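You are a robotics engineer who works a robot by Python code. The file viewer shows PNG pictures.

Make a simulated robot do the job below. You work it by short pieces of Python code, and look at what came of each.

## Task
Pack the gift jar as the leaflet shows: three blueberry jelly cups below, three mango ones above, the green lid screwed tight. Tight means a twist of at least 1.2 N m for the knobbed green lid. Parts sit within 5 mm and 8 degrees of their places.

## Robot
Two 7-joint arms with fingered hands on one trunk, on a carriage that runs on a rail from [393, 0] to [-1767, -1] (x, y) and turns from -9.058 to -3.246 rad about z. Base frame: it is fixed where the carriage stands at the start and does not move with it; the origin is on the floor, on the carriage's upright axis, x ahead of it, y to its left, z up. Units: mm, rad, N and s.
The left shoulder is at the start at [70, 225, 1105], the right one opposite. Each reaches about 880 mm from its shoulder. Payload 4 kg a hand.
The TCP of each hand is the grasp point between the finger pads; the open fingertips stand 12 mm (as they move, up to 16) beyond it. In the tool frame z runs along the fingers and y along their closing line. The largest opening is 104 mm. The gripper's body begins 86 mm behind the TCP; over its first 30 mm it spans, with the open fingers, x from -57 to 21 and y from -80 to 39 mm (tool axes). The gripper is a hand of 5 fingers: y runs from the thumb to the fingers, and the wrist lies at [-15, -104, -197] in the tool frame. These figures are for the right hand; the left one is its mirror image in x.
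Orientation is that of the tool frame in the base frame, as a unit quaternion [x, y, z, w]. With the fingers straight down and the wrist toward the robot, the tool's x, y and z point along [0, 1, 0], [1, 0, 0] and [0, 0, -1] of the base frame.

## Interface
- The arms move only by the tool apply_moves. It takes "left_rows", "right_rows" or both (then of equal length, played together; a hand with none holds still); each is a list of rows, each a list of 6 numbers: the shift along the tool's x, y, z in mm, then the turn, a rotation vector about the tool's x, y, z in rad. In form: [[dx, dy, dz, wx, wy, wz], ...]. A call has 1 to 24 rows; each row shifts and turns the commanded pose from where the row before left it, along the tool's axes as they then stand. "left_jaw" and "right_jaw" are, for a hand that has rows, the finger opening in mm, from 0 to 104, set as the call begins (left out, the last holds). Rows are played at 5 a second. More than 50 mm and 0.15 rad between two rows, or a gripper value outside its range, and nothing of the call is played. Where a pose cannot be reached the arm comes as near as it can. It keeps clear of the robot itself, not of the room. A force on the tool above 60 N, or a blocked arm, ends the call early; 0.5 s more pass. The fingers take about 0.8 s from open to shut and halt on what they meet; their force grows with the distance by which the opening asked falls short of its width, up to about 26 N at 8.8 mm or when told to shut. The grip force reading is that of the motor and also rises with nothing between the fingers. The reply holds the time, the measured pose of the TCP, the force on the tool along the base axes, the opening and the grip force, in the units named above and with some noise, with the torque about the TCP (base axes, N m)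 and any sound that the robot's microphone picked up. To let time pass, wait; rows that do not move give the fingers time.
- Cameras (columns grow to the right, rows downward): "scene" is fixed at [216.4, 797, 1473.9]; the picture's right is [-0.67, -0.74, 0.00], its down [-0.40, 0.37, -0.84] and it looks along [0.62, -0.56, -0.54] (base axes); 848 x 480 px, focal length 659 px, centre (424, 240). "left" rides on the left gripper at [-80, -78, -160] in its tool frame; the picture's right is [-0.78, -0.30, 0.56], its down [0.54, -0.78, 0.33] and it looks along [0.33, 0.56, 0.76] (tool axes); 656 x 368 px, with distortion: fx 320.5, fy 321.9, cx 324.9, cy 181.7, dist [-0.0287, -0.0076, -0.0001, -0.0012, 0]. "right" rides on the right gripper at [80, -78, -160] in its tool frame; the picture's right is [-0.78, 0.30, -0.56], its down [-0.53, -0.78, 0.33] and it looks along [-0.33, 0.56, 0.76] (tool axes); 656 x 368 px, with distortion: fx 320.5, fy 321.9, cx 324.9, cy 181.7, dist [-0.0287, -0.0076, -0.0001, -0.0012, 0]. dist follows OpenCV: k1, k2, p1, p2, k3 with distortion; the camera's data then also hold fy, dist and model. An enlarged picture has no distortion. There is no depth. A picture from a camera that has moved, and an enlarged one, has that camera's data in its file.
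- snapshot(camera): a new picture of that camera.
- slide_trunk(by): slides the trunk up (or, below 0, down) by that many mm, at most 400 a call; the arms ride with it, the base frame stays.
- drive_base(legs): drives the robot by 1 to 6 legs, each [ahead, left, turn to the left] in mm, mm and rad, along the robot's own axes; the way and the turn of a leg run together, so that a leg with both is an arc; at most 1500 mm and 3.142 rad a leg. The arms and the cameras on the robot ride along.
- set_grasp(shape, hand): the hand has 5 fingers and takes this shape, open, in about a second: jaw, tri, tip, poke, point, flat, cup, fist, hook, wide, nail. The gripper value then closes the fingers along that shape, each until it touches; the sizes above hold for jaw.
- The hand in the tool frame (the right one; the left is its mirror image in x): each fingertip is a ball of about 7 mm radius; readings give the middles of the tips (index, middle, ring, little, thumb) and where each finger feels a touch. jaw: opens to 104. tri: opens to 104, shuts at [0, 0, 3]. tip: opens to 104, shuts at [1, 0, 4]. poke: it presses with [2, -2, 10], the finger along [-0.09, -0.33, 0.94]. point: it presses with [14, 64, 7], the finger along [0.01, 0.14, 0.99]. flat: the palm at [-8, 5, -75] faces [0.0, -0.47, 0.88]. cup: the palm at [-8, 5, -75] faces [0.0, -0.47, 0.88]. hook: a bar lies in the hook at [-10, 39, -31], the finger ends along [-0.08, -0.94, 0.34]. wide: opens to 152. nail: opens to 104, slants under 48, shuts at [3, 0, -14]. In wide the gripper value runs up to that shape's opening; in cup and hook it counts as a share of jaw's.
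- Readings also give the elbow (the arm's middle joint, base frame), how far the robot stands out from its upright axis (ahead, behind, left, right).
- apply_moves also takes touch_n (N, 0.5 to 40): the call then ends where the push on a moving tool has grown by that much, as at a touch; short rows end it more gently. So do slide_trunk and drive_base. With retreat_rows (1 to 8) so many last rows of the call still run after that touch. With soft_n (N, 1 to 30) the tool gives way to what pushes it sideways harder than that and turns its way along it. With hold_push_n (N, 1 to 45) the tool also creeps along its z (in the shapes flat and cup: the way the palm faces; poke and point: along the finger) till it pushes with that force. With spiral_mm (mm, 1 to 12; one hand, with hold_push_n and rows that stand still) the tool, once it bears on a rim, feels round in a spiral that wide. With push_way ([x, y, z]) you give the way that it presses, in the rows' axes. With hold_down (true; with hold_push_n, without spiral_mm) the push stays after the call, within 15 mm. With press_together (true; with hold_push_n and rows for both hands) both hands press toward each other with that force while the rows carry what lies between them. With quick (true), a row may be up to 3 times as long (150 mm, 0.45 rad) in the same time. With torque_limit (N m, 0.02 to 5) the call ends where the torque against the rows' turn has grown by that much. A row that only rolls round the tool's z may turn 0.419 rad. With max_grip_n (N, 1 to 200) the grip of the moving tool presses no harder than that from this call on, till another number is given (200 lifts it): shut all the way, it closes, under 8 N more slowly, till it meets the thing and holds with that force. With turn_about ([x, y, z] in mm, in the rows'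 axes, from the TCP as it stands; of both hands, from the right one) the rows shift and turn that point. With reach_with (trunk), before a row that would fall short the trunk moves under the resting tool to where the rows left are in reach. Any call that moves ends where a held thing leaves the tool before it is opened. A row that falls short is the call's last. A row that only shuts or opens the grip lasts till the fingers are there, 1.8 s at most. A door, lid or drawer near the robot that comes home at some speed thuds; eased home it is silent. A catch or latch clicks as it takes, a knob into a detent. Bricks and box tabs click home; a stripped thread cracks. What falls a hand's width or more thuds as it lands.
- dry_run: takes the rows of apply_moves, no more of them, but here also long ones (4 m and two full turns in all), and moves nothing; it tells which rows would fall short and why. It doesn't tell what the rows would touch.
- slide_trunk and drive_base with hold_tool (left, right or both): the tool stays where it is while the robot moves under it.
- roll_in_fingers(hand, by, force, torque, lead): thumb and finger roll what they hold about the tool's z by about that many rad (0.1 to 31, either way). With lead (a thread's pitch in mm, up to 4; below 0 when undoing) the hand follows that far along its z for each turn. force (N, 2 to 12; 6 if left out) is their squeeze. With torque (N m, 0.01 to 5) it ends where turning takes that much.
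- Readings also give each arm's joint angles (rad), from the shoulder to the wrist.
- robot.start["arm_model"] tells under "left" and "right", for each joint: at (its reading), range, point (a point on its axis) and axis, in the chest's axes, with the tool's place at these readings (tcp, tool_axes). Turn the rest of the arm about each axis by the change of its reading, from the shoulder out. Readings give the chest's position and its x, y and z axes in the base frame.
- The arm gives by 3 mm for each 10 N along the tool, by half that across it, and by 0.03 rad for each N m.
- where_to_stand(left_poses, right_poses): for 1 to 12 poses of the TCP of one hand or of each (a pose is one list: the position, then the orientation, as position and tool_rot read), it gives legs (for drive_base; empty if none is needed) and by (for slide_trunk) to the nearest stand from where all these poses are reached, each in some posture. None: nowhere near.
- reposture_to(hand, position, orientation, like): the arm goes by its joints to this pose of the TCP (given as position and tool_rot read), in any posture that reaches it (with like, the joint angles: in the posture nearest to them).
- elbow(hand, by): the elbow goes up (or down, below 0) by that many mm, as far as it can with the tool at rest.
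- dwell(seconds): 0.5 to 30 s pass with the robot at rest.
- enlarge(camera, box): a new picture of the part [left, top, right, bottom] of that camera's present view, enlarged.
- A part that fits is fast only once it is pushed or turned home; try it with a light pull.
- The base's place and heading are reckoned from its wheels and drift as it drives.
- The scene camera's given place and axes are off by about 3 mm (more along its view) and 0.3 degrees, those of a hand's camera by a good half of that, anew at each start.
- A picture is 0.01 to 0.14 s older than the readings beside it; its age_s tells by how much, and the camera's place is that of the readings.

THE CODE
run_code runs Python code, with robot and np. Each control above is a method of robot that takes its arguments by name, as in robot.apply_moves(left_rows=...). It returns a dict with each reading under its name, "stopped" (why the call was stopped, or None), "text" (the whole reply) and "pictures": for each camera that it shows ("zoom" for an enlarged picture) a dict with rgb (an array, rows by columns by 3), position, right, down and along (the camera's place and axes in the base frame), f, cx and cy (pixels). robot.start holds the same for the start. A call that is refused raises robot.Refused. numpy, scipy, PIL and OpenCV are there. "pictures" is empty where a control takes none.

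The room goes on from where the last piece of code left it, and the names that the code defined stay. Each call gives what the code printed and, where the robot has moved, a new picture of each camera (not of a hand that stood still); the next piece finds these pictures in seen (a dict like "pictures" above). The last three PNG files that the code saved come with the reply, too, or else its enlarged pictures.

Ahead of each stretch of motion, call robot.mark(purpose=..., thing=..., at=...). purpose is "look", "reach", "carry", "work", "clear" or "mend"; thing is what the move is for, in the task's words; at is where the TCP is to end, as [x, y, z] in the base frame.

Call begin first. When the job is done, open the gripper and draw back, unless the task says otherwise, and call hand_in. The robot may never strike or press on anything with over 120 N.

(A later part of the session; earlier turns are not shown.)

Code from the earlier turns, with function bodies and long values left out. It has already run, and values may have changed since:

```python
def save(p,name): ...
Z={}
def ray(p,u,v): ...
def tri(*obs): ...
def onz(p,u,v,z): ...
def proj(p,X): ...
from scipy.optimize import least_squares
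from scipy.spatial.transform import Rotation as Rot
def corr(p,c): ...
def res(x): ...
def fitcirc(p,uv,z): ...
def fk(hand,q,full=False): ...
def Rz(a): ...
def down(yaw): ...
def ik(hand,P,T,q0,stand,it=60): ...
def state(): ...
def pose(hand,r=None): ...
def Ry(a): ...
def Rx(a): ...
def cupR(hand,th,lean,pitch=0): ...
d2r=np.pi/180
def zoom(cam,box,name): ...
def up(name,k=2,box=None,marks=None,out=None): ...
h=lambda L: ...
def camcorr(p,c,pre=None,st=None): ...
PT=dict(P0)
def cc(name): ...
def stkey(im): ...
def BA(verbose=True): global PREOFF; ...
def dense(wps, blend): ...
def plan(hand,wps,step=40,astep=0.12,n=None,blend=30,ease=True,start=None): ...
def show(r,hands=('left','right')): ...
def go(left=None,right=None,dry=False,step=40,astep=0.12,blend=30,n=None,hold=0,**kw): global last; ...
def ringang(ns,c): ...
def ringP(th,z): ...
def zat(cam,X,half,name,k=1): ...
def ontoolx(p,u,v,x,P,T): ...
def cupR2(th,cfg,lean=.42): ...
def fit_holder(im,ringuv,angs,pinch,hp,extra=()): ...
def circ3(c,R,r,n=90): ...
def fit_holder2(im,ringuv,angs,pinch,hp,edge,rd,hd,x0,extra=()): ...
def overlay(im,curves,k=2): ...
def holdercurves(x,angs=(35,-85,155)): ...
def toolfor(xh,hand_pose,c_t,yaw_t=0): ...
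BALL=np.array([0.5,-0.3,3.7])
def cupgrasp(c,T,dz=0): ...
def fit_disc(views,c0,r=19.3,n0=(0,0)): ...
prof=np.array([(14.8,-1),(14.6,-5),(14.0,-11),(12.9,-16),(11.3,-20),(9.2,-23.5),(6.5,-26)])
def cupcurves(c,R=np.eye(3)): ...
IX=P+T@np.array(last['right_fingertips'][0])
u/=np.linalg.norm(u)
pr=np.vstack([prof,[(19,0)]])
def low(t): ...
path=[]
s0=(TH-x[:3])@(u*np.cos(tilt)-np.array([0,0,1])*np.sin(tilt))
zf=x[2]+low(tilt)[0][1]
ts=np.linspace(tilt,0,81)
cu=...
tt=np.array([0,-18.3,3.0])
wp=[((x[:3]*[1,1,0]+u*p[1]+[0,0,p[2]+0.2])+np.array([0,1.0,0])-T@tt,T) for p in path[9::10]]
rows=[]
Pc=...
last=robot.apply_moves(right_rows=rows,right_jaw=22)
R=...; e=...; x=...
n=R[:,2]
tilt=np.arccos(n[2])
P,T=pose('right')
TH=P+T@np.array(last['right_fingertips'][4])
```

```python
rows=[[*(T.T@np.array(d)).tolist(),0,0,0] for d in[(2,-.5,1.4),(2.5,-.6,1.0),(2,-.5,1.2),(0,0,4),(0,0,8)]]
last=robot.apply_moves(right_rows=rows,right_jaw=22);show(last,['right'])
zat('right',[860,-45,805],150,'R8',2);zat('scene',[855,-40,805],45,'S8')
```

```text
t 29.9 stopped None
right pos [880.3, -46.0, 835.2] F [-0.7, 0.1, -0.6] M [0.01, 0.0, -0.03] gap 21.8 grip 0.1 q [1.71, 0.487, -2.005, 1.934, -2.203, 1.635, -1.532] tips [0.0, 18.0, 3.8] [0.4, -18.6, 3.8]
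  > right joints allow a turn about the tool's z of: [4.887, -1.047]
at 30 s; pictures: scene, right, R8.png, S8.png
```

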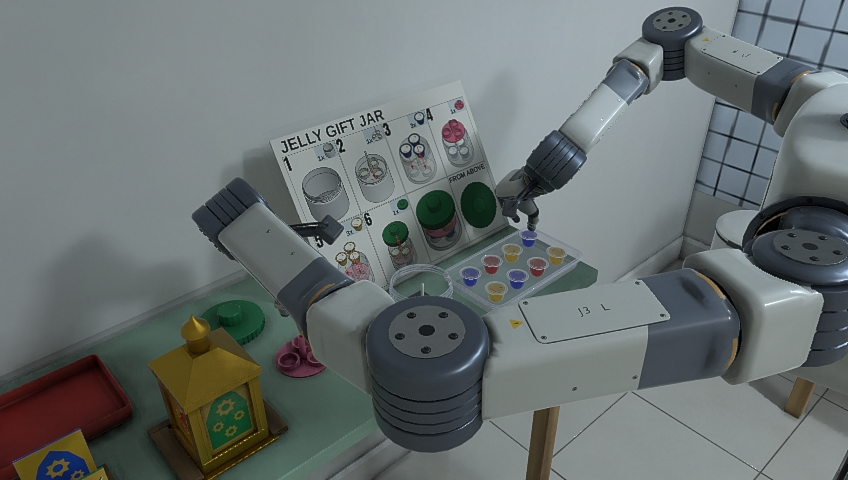

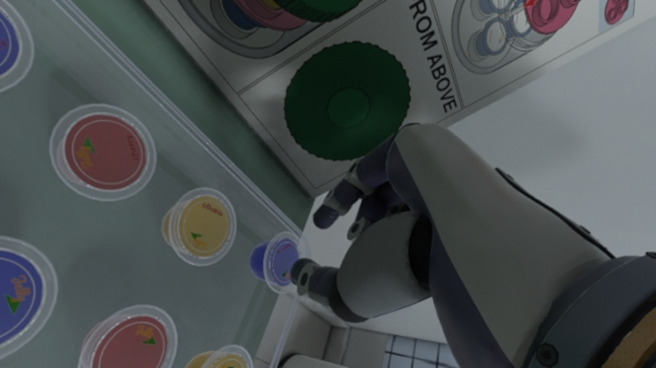

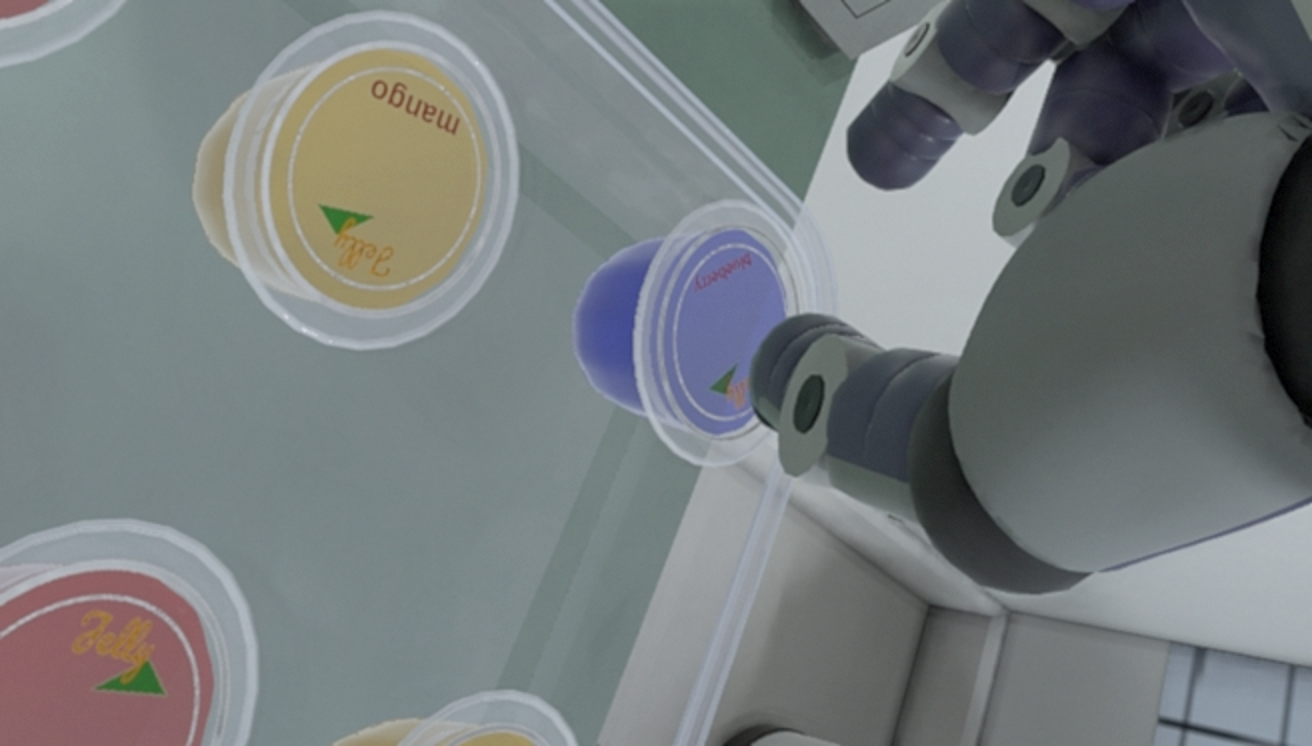

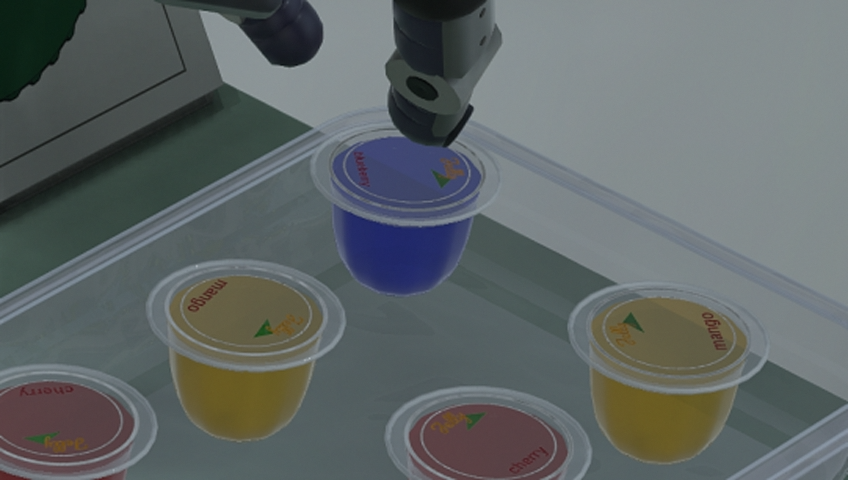

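```python
x,R,e=fit_disc([('R8',h([(735,199),(633,340),(712,466),(665,235),(655,425),(785,228),(760,450)])),('S8',[(310,170),(502,178),(410,227),(340,205),(470,212),(345,130)])],[864,-48,810],r=19.0)
print('b3',x,e)
x2,R2_,e=fit_disc([('R8',h([(385,11),(224,190),(360,349),(520,175),(265,70),(255,290),(475,55),(470,295)])),('S8',[(146,310),(345,320),(250,372),(240,259),(175,350),(320,354),(180,272),(315,281)])],[852,13,810],r=19.0)
print('m2',x2,e)
for z_ in(804,806,808):
    print(z_,'S far',[onz(cc('S8'),*uv,z_)[:2].round(1) for uv in[(0,303),(0,322),(300,138),(300,156)]],'right',[onz(cc('S8'),*uv,z_)[:2].round(1) for uv in[(848,305),(848,325),(520,145),(520,165)]])
    print('  R far',[onz(cc('R8'),*uv,z_)[:2].round(1) for uv in h([(545,0),(595,0),(750,190),(790,190)])],'right',[onz(cc('R8'),*uv,z_)[:2].round(1) for uv in h([(775,480),(795,480),(680,746),(705,746)])])
zat('right',[860,-48,805],75,'R8b',2)
```

```text
b3 [868.5191 -50.416  809.7593  -0.0362   0.0023] 0.8264902728298066
m2 [855.5136  12.0045 809.86    -0.01    -0.0055] 0.4759466717927726
804 S far [array([896. ,  37.1]), array([891.3,  42. ]), array([896.9, -52.3]), array([892.3, -47.1])] right [array([784.1, -84.4]), array([779.8, -78.7]), array([865. , -83.2]), array([860.1, -77.3])]
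  R far [array([890.6,   1.4]), array([896.3,  -5.7]), array([891.7, -48.6]), array([897. , -57.1])] right [array([856.9, -78.3]), array([858.9, -83. ]), array([818.2, -78.1]), array([819.6, -83.5])]
806 S far [array([893.9,  39.4]), array([889.3,  44.2]), array([894.9, -49.8]), array([890.3, -44.6])] right [array([782.4, -81.8]), array([778.1, -76.1]), array([863.1, -80.6]), array([858.2, -74.7])]
  R far [array([889.4,   2.7]), array([894.9,  -4.3]), array([890.4, -46.6]), array([895.7, -55. ])] right [array([856.2, -75.9]), array([858.1, -80.6]), array([818. , -75.7]), array([819.3, -81. ])]
808 S far [array([891.9,  41.6]), array([887.3,  46.5]), array([892.8, -47.2]), array([888.3, -42. ])] right [array([780.7, -79.2]), array([776.4, -73.5]), array([861.2, -78. ]), array([856.3, -72. ])]
  R far [array([888.1,   4. ]), array([893.6,  -2.9]), array([889.2, -44.6]), array([894.4, -52.9])] right [array([855.4, -73.5]), array([857.3, -78.1]), array([817.7, -73.3]), array([819.1, -78.5])]
at 30 s; pictures: R8b.png
```

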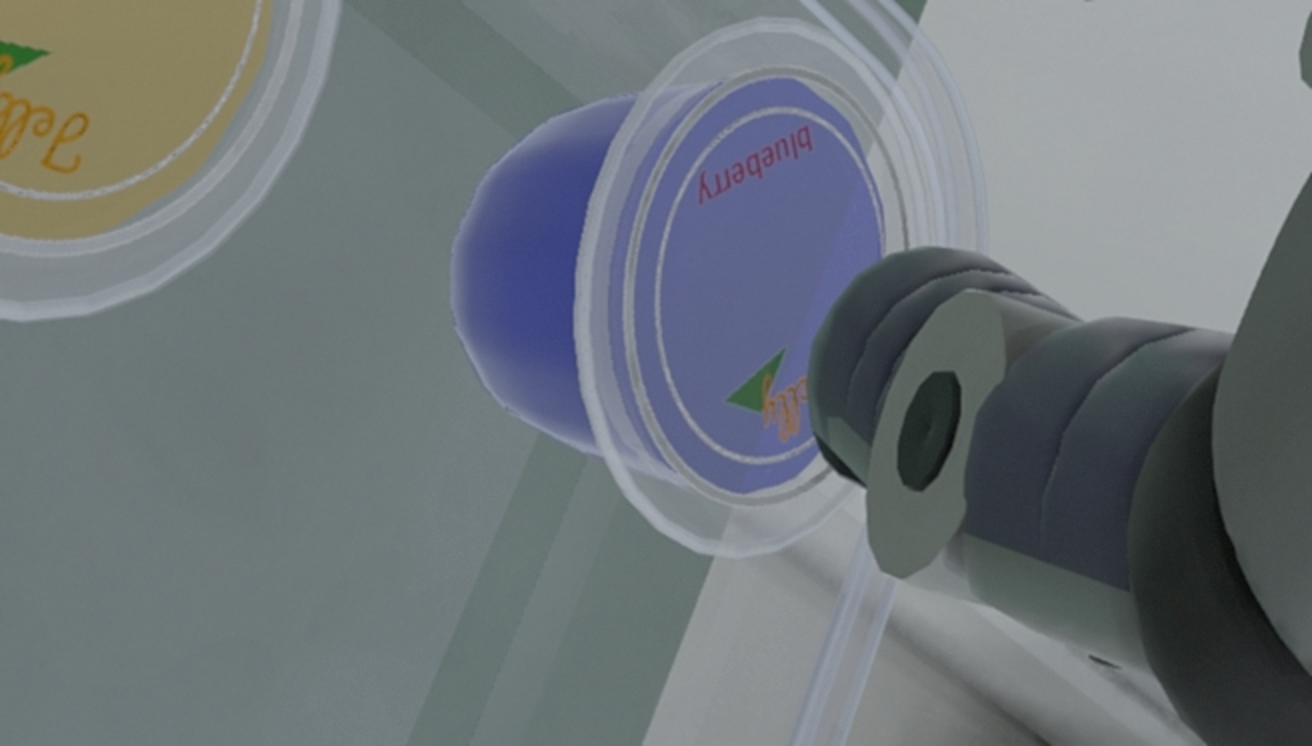

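```python
from scipy.ndimage import map_coordinates,gaussian_filter
def ridgepts(im,c,R,r,w=1.5,n=48,thr=4):
    p=cc(im);g=gaussian_filter(Z[im]['rgb'].astype(float).min(2)*0.5+Z[im]['rgb'].astype(float).mean(2)*0.5,0.7);out=[]
    rr=np.linspace(r-w-.6,r+w+.6,int((2*w+1.2)/.1)+1)
    for a in np.linspace(0,2*np.pi,n,endpoint=False):
        uv=proj(p,c+np.outer(rr,R@[np.cos(a),np.sin(a),0]))
        if uv.min()<1 or uv[:,0].max()>g.shape[1]-2 or uv[:,1].max()>g.shape[0]-2: continue
        v=map_coordinates(g,[uv[:,1],uv[:,0]],order=1);s=v[6:-6]-np.maximum(v[:-12],v[12:]);i=np.argmax(s)
        if s[i]>thr: out.append(tuple(uv[i+6]))
    return out
def fitring(views,x0,r,fixz=False,level=False,prior=None):
    def RR(x): return Rot.from_rotvec([x[3],x[4],0]).as_matrix()
    def f(x):
        R=RR(x);o_=[]
        for im,uv in views:
            p=cc(im)
            for u,v in uv:
                o,d=ray(p,u,v);o=R.T@(o-x[:3]);d=R.T@d;X=o-d*o[2]/d[2];o_.append((np.linalg.norm(X[:2])-r)/0.25)
        o_+=[(x[2]-x0[2])/(0.01 if fixz else 20)]+list(x[3:5]/(0.0003 if level else 0.5))
        if prior is not None: o_+=list(prior(x))
        return o_
    s=least_squares(f,x0,loss='cauchy',x_scale=[1,1,1,.05,.05]);return s.x,RR(s.x),np.median(np.abs(s.fun))*.25
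RL=12.3
def findcup(ims,c0,r=None,n0=(0,0),ws=(1.6,1.0,.6),**kw):
    r=r or RL;x=np.r_[c0,n0];R=Rot.from_rotvec([*n0,0]).as_matrix()
    for w in ws:
        V=[(im,ridgepts(im,x[:3],R,r,w)) for im in ims];x,R,e=fitring(V,x,r,**kw)
    return x,R,round(e,2),[len(v[1]) for v in V]
for r_ in(12.0,12.2,12.4,12.6): print(r_,findcup(['R8','S8'],[855.5,12,809.9],r_)[::2],findcup(['R8b','S8'],[868.5,-50.4,809.8],r_)[::2])
zoom('scene',[450,228,574,312],'S9')
```

```text
12.0 (array([855.0889,  12.5986, 811.5193,  -0.0254,  -0.0231]), np.float64(0.08)) (array([867.8077, -49.408 , 811.2736,   0.0082,  -0.0294]), np.float64(0.15))
12.2 (array([855.1969,  12.5513, 811.4249,  -0.0075,  -0.0192]), np.float64(0.13)) (array([868.1984, -50.0968, 810.7192,   0.0234,  -0.0172]), np.float64(0.14))
12.4 (array([855.1004,  12.4123, 811.3904,   0.002 ,  -0.0094]), np.float64(0.19)) (array([868.2522, -49.9663, 810.6754,   0.0358,  -0.0042]), np.float64(0.17))
12.6 (array([856.5878,  10.6367, 808.9373,  -0.0802,  -0.0309]), np.float64(0.1)) (array([868.1885, -50.3025, 810.628 ,   0.0025,   0.0267]), np.float64(0.15))
at 30 s; pictures: S9.png
```

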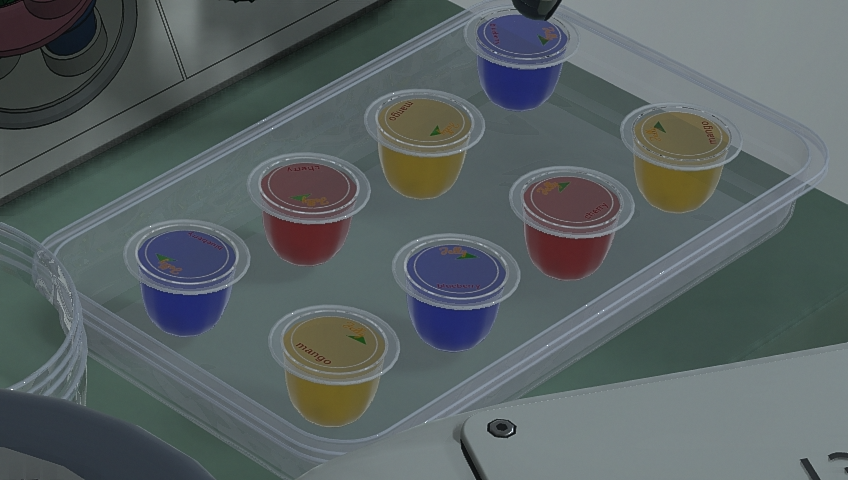

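```python
RL=12.0;CUP={}
for k,uv in dict(b1=(187,253),m1=(334,341),b2=(456,268),m2=(424,121),m3=(681,135),b3=(521,34),r1=(309,186),r2=(572,200)).items():
    c0=onz(cc('S9'),*uv,811.3);x,R,e,n_=findcup(['S9'],c0,fixz=True,level=True);CUP[k]=x[:3];print(k,x[:3].round(1),e,n_)
RING={'a':np.array([857.7,260.9]),'b':np.array([814.9,259.3]),'c':np.array([837.8,222.9])}
HC=sum(RING.values())/3
for k,v in RING.items(): print(k,np.arctan2(*(v-HC)[::-1])/d2r)
for k,psi in(('a',-58),('b',62),('c',2)):
    go(right=[([800,70,900],down(0)),([*RING[k],905],down(psi*d2r)),([*RING[k],872],down(psi*d2r))],dry=True)
```

```text
b1 [854.1 120.3 811.3] 0.16 [36]
m1 [794.2 120.1 811.3] 0.18 [35]
b2 [794.5  66.1 811.3] 0.19 [37]
m2 [854.7  12.5 811.3] 0.16 [32]
m3 [795.1 -41.6 811.3] 0.14 [33]
b3 [867.3 -49.7 811.3] 0.13 [32]
r1 [854.4  66.4 811.3] 0.14 [35]
r2 [794.8  12.3 811.3] 0.1 [34]
a 32.2756443145773
b 152.0907097161316
c -87.69093721097406
14 right hand would fall short: row 12, 13 (row 12: the arm would meet the robot's body; short by 4.0 mm and 0.017 rad; no clear posture reaches the last pose from here; it does with the tool turned by [0.262, -0.052, 0.0] rad about the base axes; with reach_with the robot looks for a place from which the rows are in reach)
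right fingertips at the last pose, as now bent (base frame): [[867.0, 247.0, 867.0], [849.0, 262.0, 919.0], [833.0, 256.0, 926.0], [823.0, 251.0, 933.0], [847.0, 279.0, 868.0]]
15 every row is in reach
right fingertips at the last pose, as now bent (base frame): [[823.0, 277.0, 867.0], [820.0, 254.0, 919.0], [834.0, 243.0, 926.0], [843.0, 237.0, 933.0], [806.0, 244.0, 868.0]]
10 every row is in reach
right fingertips at the last pose, as now bent (base frame): [[856.0, 225.0, 867.0], [834.0, 217.0, 919.0], [832.0, 200.0, 926.0], [831.0, 189.0, 933.0], [819.0, 224.0, 868.0]]
at 30 s; pictures: scene
```

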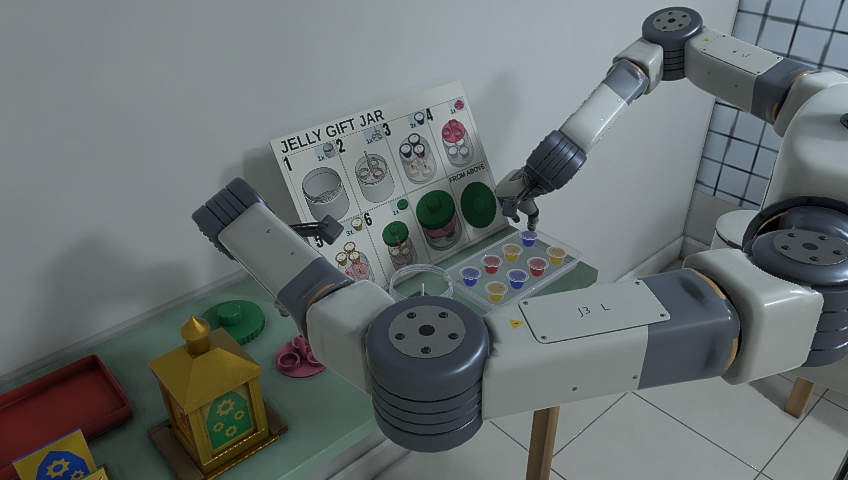

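```python
for lean,psi in((.2,-58),(.3,-58),(.42,-58),(.25,-52)):
    print(lean,psi);go(right=[([800,70,900],down(0)@Ry(lean)),([*RING['a'],905],down(psi*d2r)@Ry(lean)),([*RING['a'],872],down(psi*d2r)@Ry(lean))],dry=True)
for k,psi,lean in(('b2',45,0),('b1',-40,.35),('b3',47,0),('m1',45,0),('m2',-40,.35),('m3',40,0)):
    print(k);go(right=[(CUP[k]+[0,0,50],down(psi*d2r)@Ry(lean)),(CUP[k],down(psi*d2r)@Ry(lean))],dry=True)
```

```text
0.2 -58
15 right hand would fall short: row 14 (row 14: the arm would meet the robot's body; short by 3.0 mm and 0.017 rad; no clear posture reaches the last pose from here; it does with the tool turned by [0.209, 0.14, 0.052] rad about the base axes; with reach_with the robot looks for a place from which the rows are in reach)
right fingertips at the last pose, as now bent (base frame): [[868.0, 248.0, 867.0], [841.0, 257.0, 916.0], [824.0, 250.0, 920.0], [813.0, 244.0, 925.0], [848.0, 279.0, 868.0]]
0.3 -58
16 every row is in reach
right fingertips at the last pose, as now bent (base frame): [[868.0, 248.0, 867.0], [837.0, 255.0, 914.0], [820.0, 248.0, 916.0], [809.0, 242.0, 920.0], [848.0, 279.0, 868.0]]
0.42 -58
17 every row is in reach
right fingertips at the last pose, as now bent (base frame): [[869.0, 248.0, 867.0], [833.0, 252.0, 912.0], [816.0, 245.0, 911.0], [804.0, 239.0, 913.0], [849.0, 279.0, 868.0]]
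0.25 -52
15 every row is in reach
right fingertips at the last pose, as now bent (base frame): [[870.0, 249.0, 867.0], [840.0, 254.0, 916.0], [824.0, 245.0, 918.0], [813.0, 238.0, 922.0], [847.0, 278.0, 868.0]]
b2
10 every row is in reach
right fingertips at the last pose, as now bent (base frame): [[807.0, 80.0, 807.0], [797.0, 59.0, 859.0], [807.0, 45.0, 866.0], [814.0, 37.0, 873.0], [781.0, 54.0, 808.0]]
b1
11 every row is in reach
right fingertips at the last pose, as now bent (base frame): [[869.0, 111.0, 807.0], [835.0, 106.0, 853.0], [821.0, 94.0, 854.0], [812.0, 85.0, 857.0], [840.0, 135.0, 808.0]]
b3
10 every row is in reach
right fingertips at the last pose, as now bent (base frame): [[879.0, -35.0, 808.0], [870.0, -56.0, 860.0], [880.0, -70.0, 867.0], [888.0, -78.0, 874.0], [854.0, -62.0, 809.0]]
m1
10 every row is in reach
right fingertips at the last pose, as now bent (base frame): [[807.0, 134.0, 807.0], [797.0, 113.0, 859.0], [807.0, 99.0, 866.0], [814.0, 91.0, 873.0], [781.0, 108.0, 808.0]]
m2
11 every row is in reach
right fingertips at the last pose, as now bent (base frame): [[869.0, 4.0, 808.0], [836.0, -1.0, 854.0], [822.0, -14.0, 855.0], [813.0, -23.0, 857.0], [841.0, 27.0, 808.0]]
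m3
9 every row is in reach
right fingertips at the last pose, as now bent (base frame): [[808.0, -28.0, 808.0], [797.0, -48.0, 860.0], [805.0, -63.0, 867.0], [812.0, -72.0, 874.0], [780.0, -52.0, 809.0]]
at 30 s; pictures: scene
```

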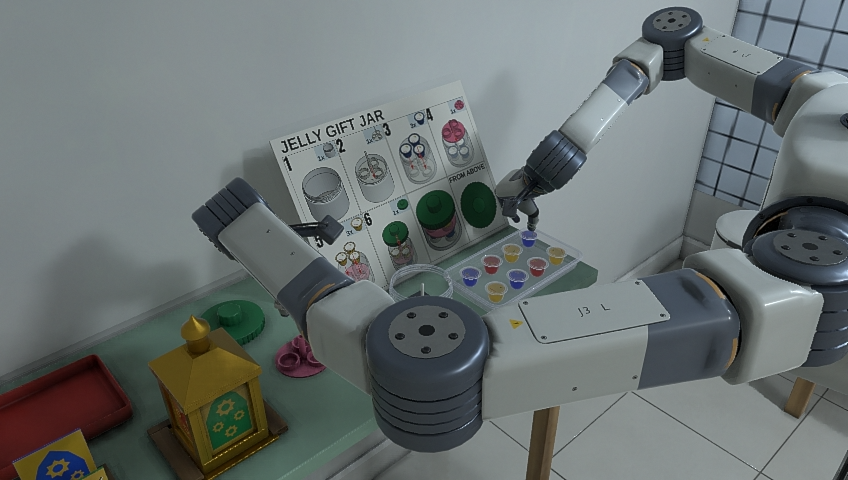

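```python
def pickpose(c,psi,lean=0,off=0,zb=808.3):
    T=down(psi*d2r)@Ry(lean);x0=down(psi*d2r)[:,0]
    return (np.array([c[0],c[1],zb])+off*x0-T@BALL,T)
g=pickpose(CUP['b2'],45)
robot.mark(purpose='reach',thing='blueberry jelly cup',at=g[0].round(1).tolist())
P,T=pose('right')
r=go(right=[((P+g[0])/2+[0,0,35],down(20*d2r)@Ry(-.2)),(g[0]+[0,0,35],g[1]),(g[0]+[0,0,13],g[1])],right_jaw=45,blend=12,step=35)
def cupnow(c,tag,scene=True,**kw):
    zat('right',c,90,'Rc'+tag);ims=['Rc'+tag]
    if scene: zat('scene',c,40,'Sc'+tag);ims.append('Sc'+tag)
    x,R,e,n_=findcup(ims,np.array(c,float),**kw);P,T=pose('right')
    tips=[P+T@np.array(last['right_fingertips'][i]) for i in(0,4)];mid=(tips[0]+tips[1])/2
    print('cup',x[:3].round(1),'tilt',(x[3:]/d2r).round(1),e,n_,'tips',np.round(tips,1).tolist(),'cup-mid',(x[:3]-mid).round(1))
    return x,R
x,R=cupnow(CUP['b2'],'1')
```

```text
t 32.3 stopped None
right pos [796.1, 65.5, 824.4] F [0.1, 0.6, -0.1] M [0.01, 0.02, 0.02] gap 44.0 grip 0.1 q [1.628, 0.635, -1.923, 2.143, -2.346, 0.977, -1.904] tips [0.2, 28.6, 3.9] [0.8, -28.8, 2.8]
  > right joints allow a turn about the tool's z of: [5.411, -0.524]
right miss [ 1.  -0.5 -0.6] [-0.003 -0.003 -0.   ]
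cup [794.7  65.6 811.2] tilt [-1.1 -2.3] 0.15 [48, 46] tips [[816.2, 85.8, 820.5], [775.2, 45.7, 821.6]] cup-mid [-1.  -0.2 -9.8]
at 32 s; pictures: scene, right, Rc1.png, Sc1.png
```

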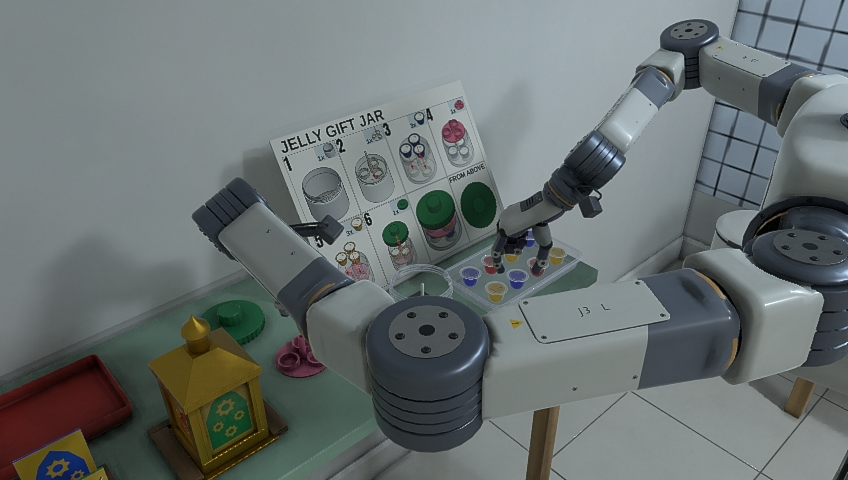

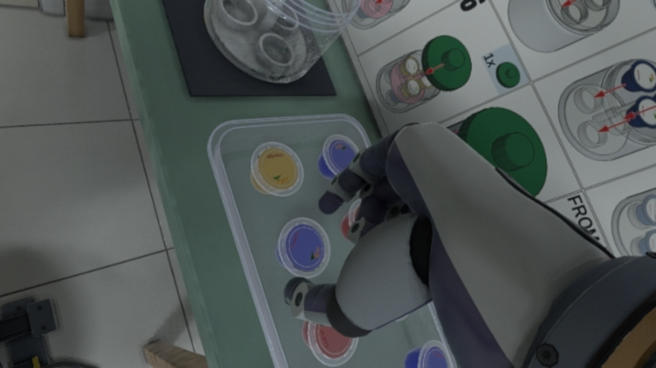

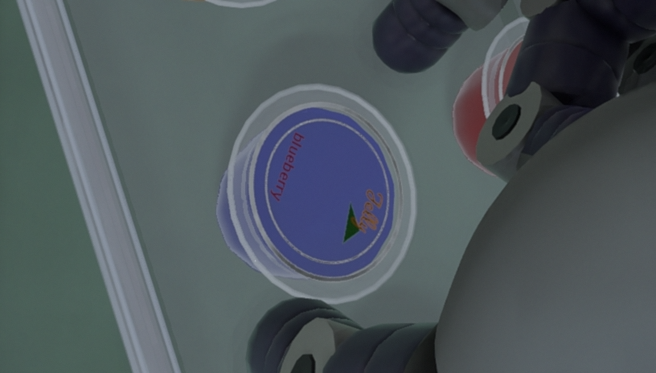

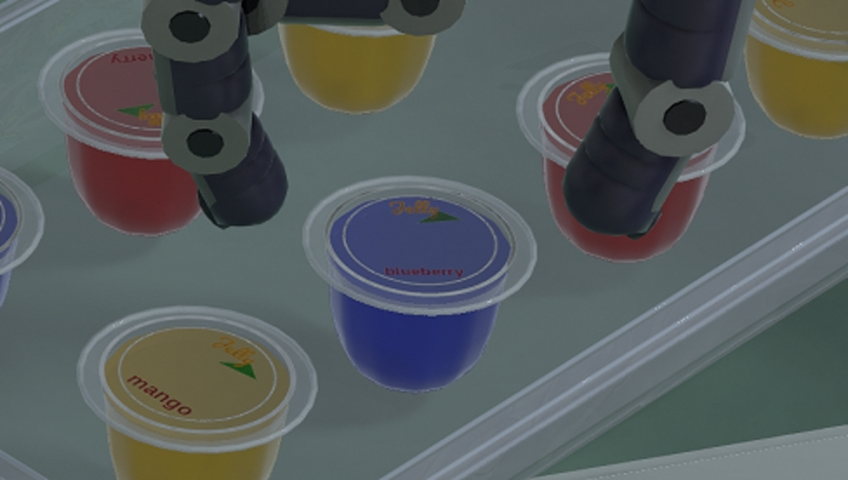

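```python
P,T=pose('right')
print(proj(cc('Sc1'),[P+T@np.array(last['right_fingertips'][i]) for i in(0,4)]),proj(cc('Rc1'),[P+T@np.array(last['right_fingertips'][i]) for i in(0,4)]))
def tipmid(r=None):
    r=r or last;P,T=pose('right',r);return P+T@((np.array(r['right_fingertips'][0])+np.array(r['right_fingertips'][4]))/2)
d=x[:3]+[0,0,-3]-tipmid()
r=go(right=[(P+d,down(45*d2r)@Rx(-0.012))],n=3)
x,R=cupnow(CUP['b2'],'2')
```

```text
[[243.215  185.3761]
 [597.2036 191.4115]] [[411.6008  37.7824]
 [304.5819 336.4916]]
t 33.3 stopped None
right pos [795.6, 66.3, 813.4] F [-0.6, 0.0, -0.6] M [0.02, 0.02, -0.01] gap 44.0 grip 0.0 q [1.59, 0.635, -1.93, 2.133, -2.396, 0.963, -1.885] tips [0.2, 28.6, 3.9] [0.8, -28.8, 2.8]
  > right joints allow a turn about the tool's z of: [5.411, -0.524]
right miss [0.5 1.  1.8] [-0.     0.007  0.001]
cup [793.6  66.8 812.3] tilt [-1.2 -1.5] 0.12 [48, 47] tips [[815.7, 86.7, 809.7], [774.7, 46.5, 810.4]] cup-mid [-1.6  0.2  2.2]
at 33 s; pictures: scene, right, Rc2.png, Sc2.png
```

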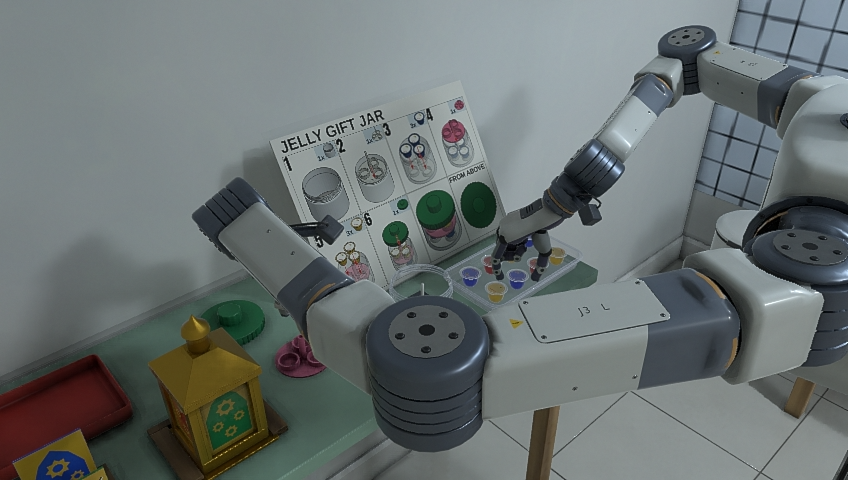

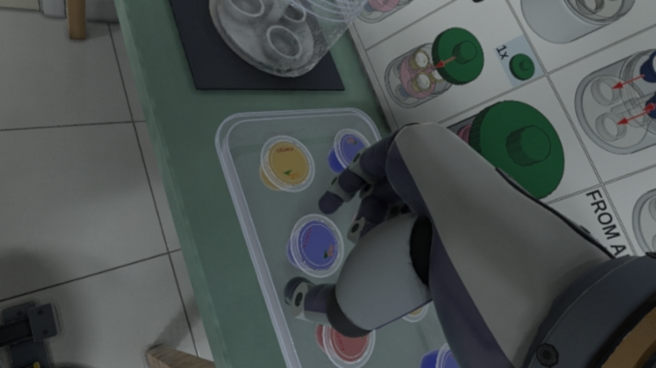

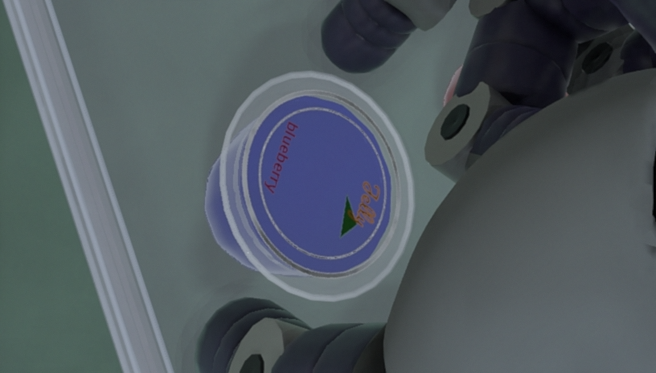

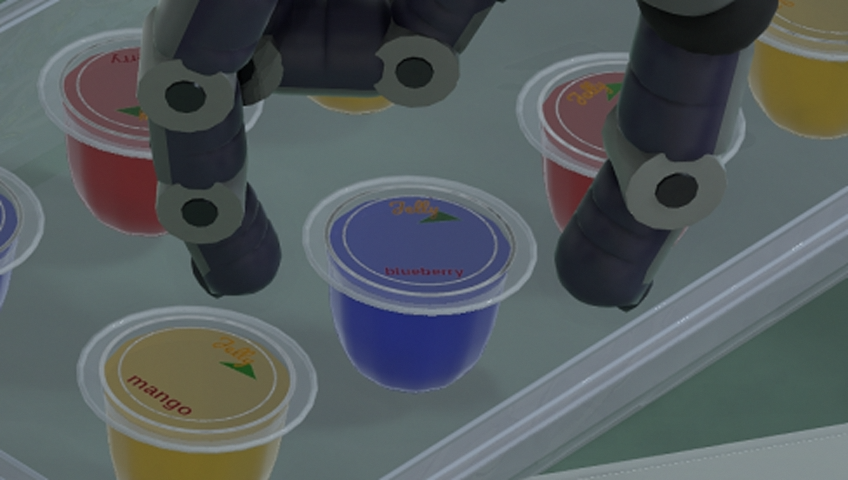

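```python
last=robot.apply_moves(right_rows=[[0]*6,[0]*6],right_jaw=34,max_grip_n=6);show(last,['right'])
x,R=cupnow(CUP['b2'],'3')
```

```text
t 34.7 stopped stopped in row 2 (right hand): the held thing left the tool; the commanded pose is now the measured one
right pos [795.6, 66.4, 813.3] F [0.3, 0.0, -0.3] M [-0.01, 0.02, 0.02] gap 32.2 grip 0.1 q [1.59, 0.635, -1.93, 2.135, -2.396, 0.963, -1.885] tips [-0.7, 24.1, 5.0] [0.2, -24.7, 3.0]
  > left_mean force: [-0.05, 0.5, -0.08]
  > right_mean force: [-0.14, 0.12, -0.11]
  > right joints allow a turn about the tool's z of: [5.411, -0.524]
  > stopped in row 2 (right hand): the held thing left the tool; the commanded pose is now the measured one
cup [802.1  57.6 805.3] tilt [ 12.5 -16. ] 0.08 [17, 4] tips [[813.1, 83.0, 808.5], [778.0, 49.1, 810.1]] cup-mid [ 6.5 -8.4 -4. ]
at 35 s; pictures: scene, right, Rc3.png, Sc3.png
```

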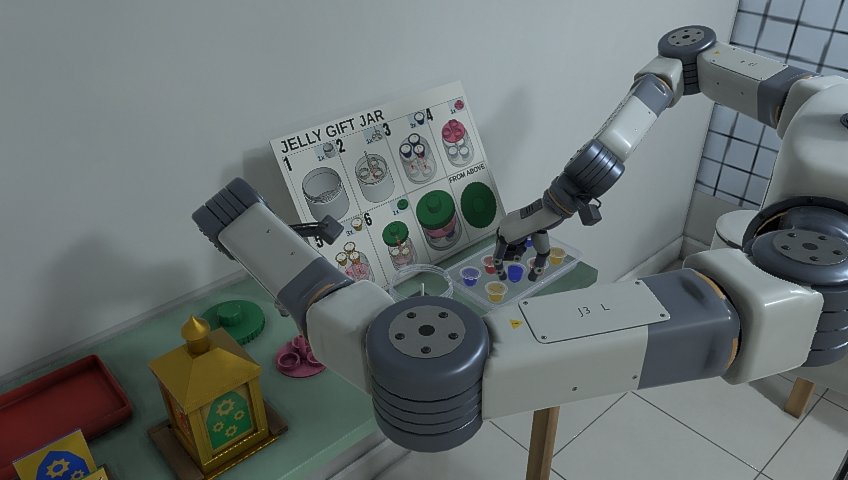

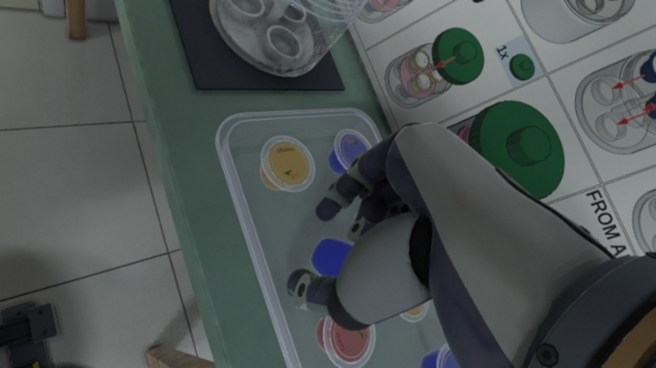

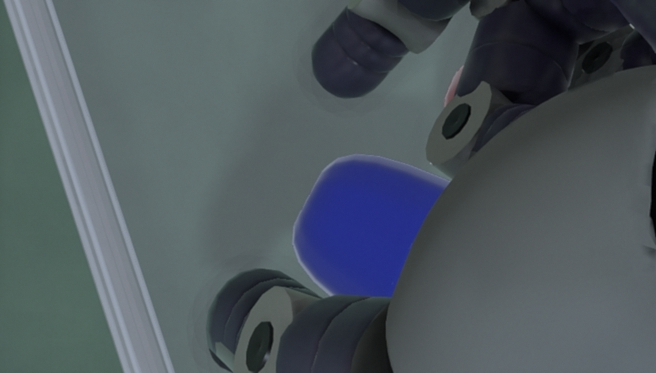

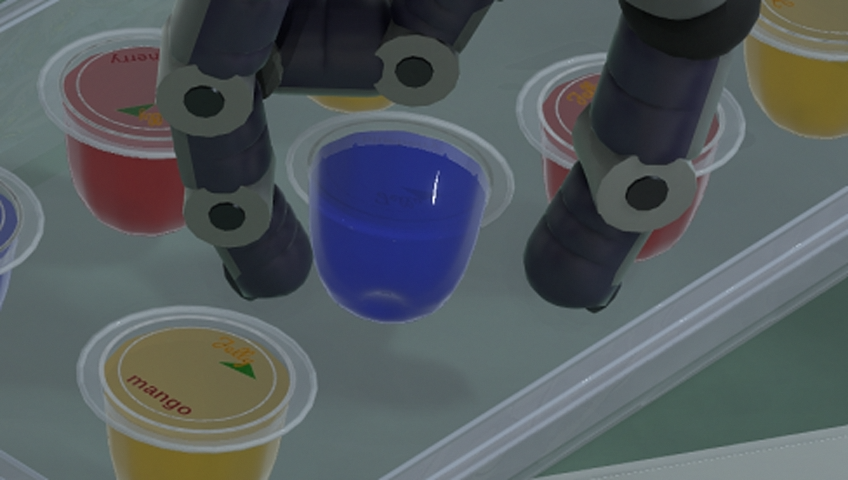

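```python
P,T=pose('right')
robot.mark(purpose='mend',thing='blueberry jelly cup',at=(P+[8,-10,30]).round(1).tolist())
r=go(right=[(P+[0,0,18],T),(P+[8,-10,34],down(42*d2r)@Ry(.1))],right_jaw=42,step=12,blend=8)
zat('right',[808,52,800],90,'Rd1',2);zat('scene',[808,52,802],36,'Sd1')
```

```text
t 36.1 stopped None
right pos [801.4, 57.1, 846.8] F [0.2, -0.4, 0.4] M [-0.02, 0.0, -0.06] gap 39.6 grip 0.1 q [1.648, 0.721, -1.883, 2.147, -2.246, 0.911, -1.923] tips [0.0, 28.1, 4.3] [-0.5, -28.8, 3.1]
  > right joints allow a turn about the tool's z of: [5.411, -0.524]
right miss [-2.2  0.7 -0.5] [ 0.003 -0.003  0.003]
at 36 s; pictures: scene, right, Rd1.png, Sd1.png
```

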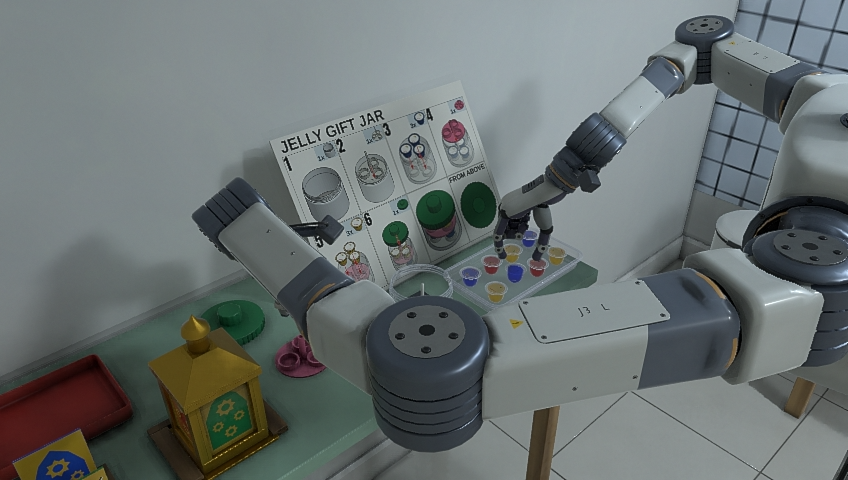

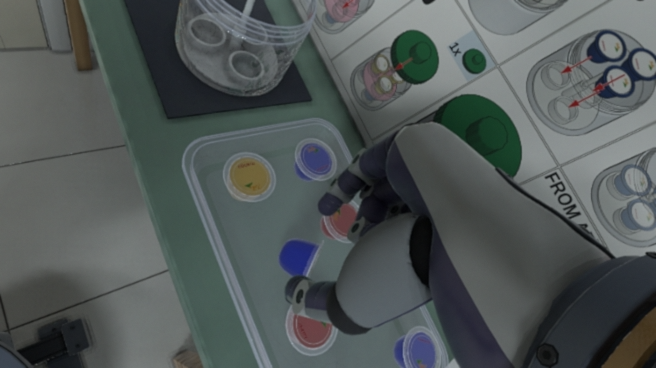

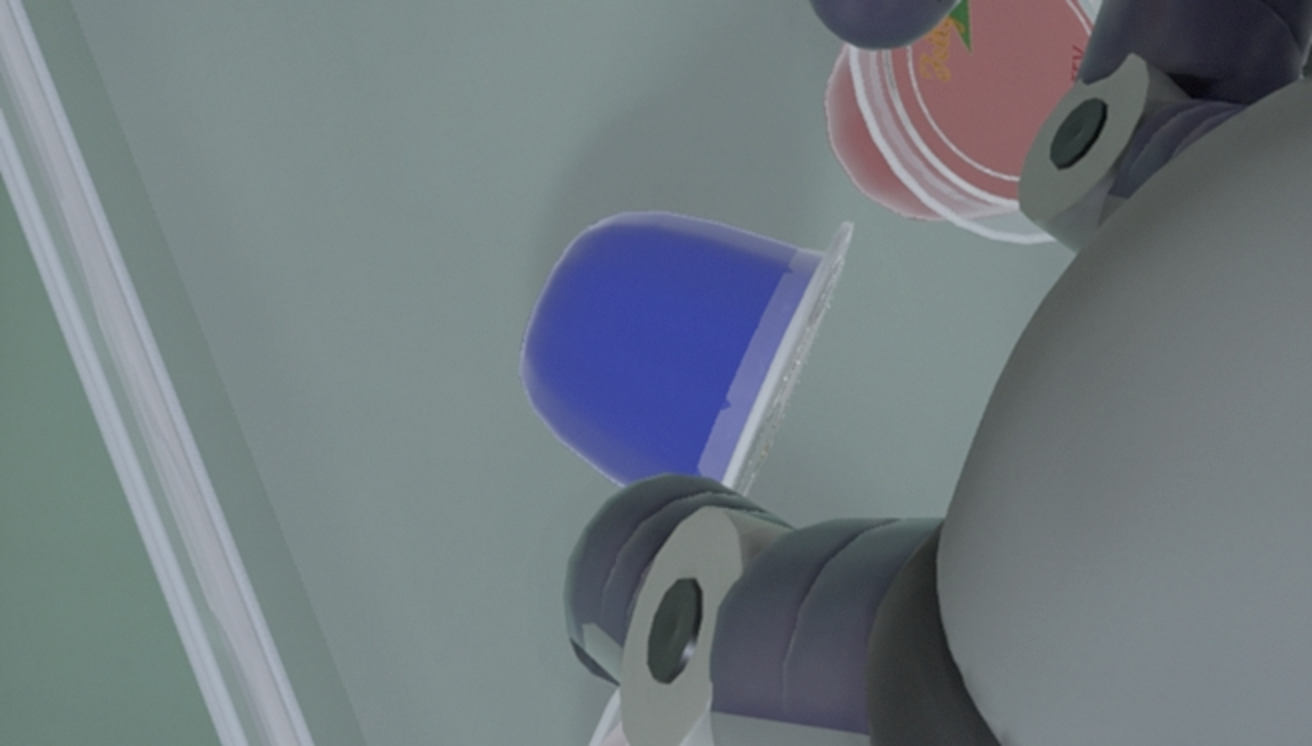

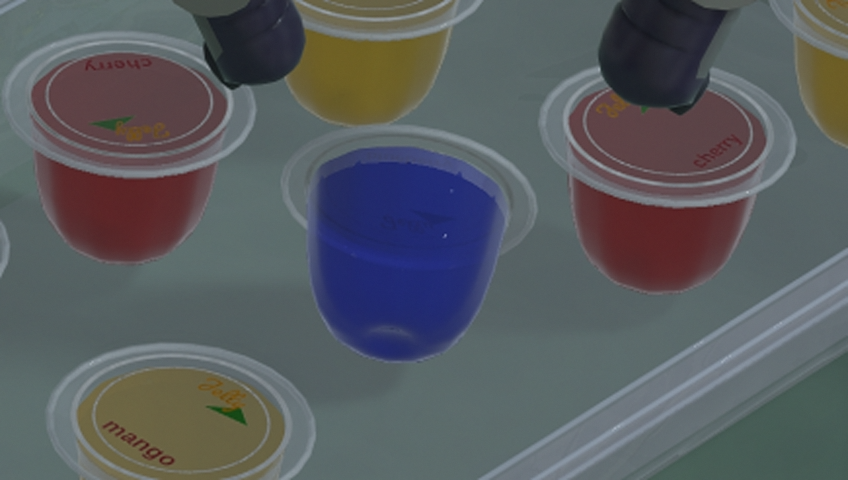

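```python
x,R,e=fit_disc([('Sd1',[(281,180),(385,125),(537,205),(310,142),(470,143),(515,250),(295,220),(520,174)]),('Rd1',h([(851,222),(772,370),(728,475),(810,290)]))],[815,42,802],r=19.0,n0=(0.8,0.8))
n=R[:,2];print(x,n,np.arccos(n[2])/d2r,np.arctan2(n[1],n[0])/d2r,e)
print('flange low z',x[2]-19*np.sqrt(1-n[2]**2))
C=np.vstack(cupcurves(x[:3]+n*1.0,R));print('body low',np.vstack(cupcurves(x[:3]+n*1.0,R)[1:])[:,2].min())
overlay('Rd1',cupcurves(x[:3]+n*1.0,R));up('Sd1',2,marks=proj(cc('Sd1'),C),out='ov2.png')
```

```text
[816.6469  44.9915 802.2844   1.0044   0.6992] [ 0.5373 -0.7718  0.34  ] 70.12209735018926 -55.15686519380316 0.3977216532376858
flange low z 784.4163876763722
body low 785.0551651490546
at 36 s; pictures: ov.png, ov2.png
```

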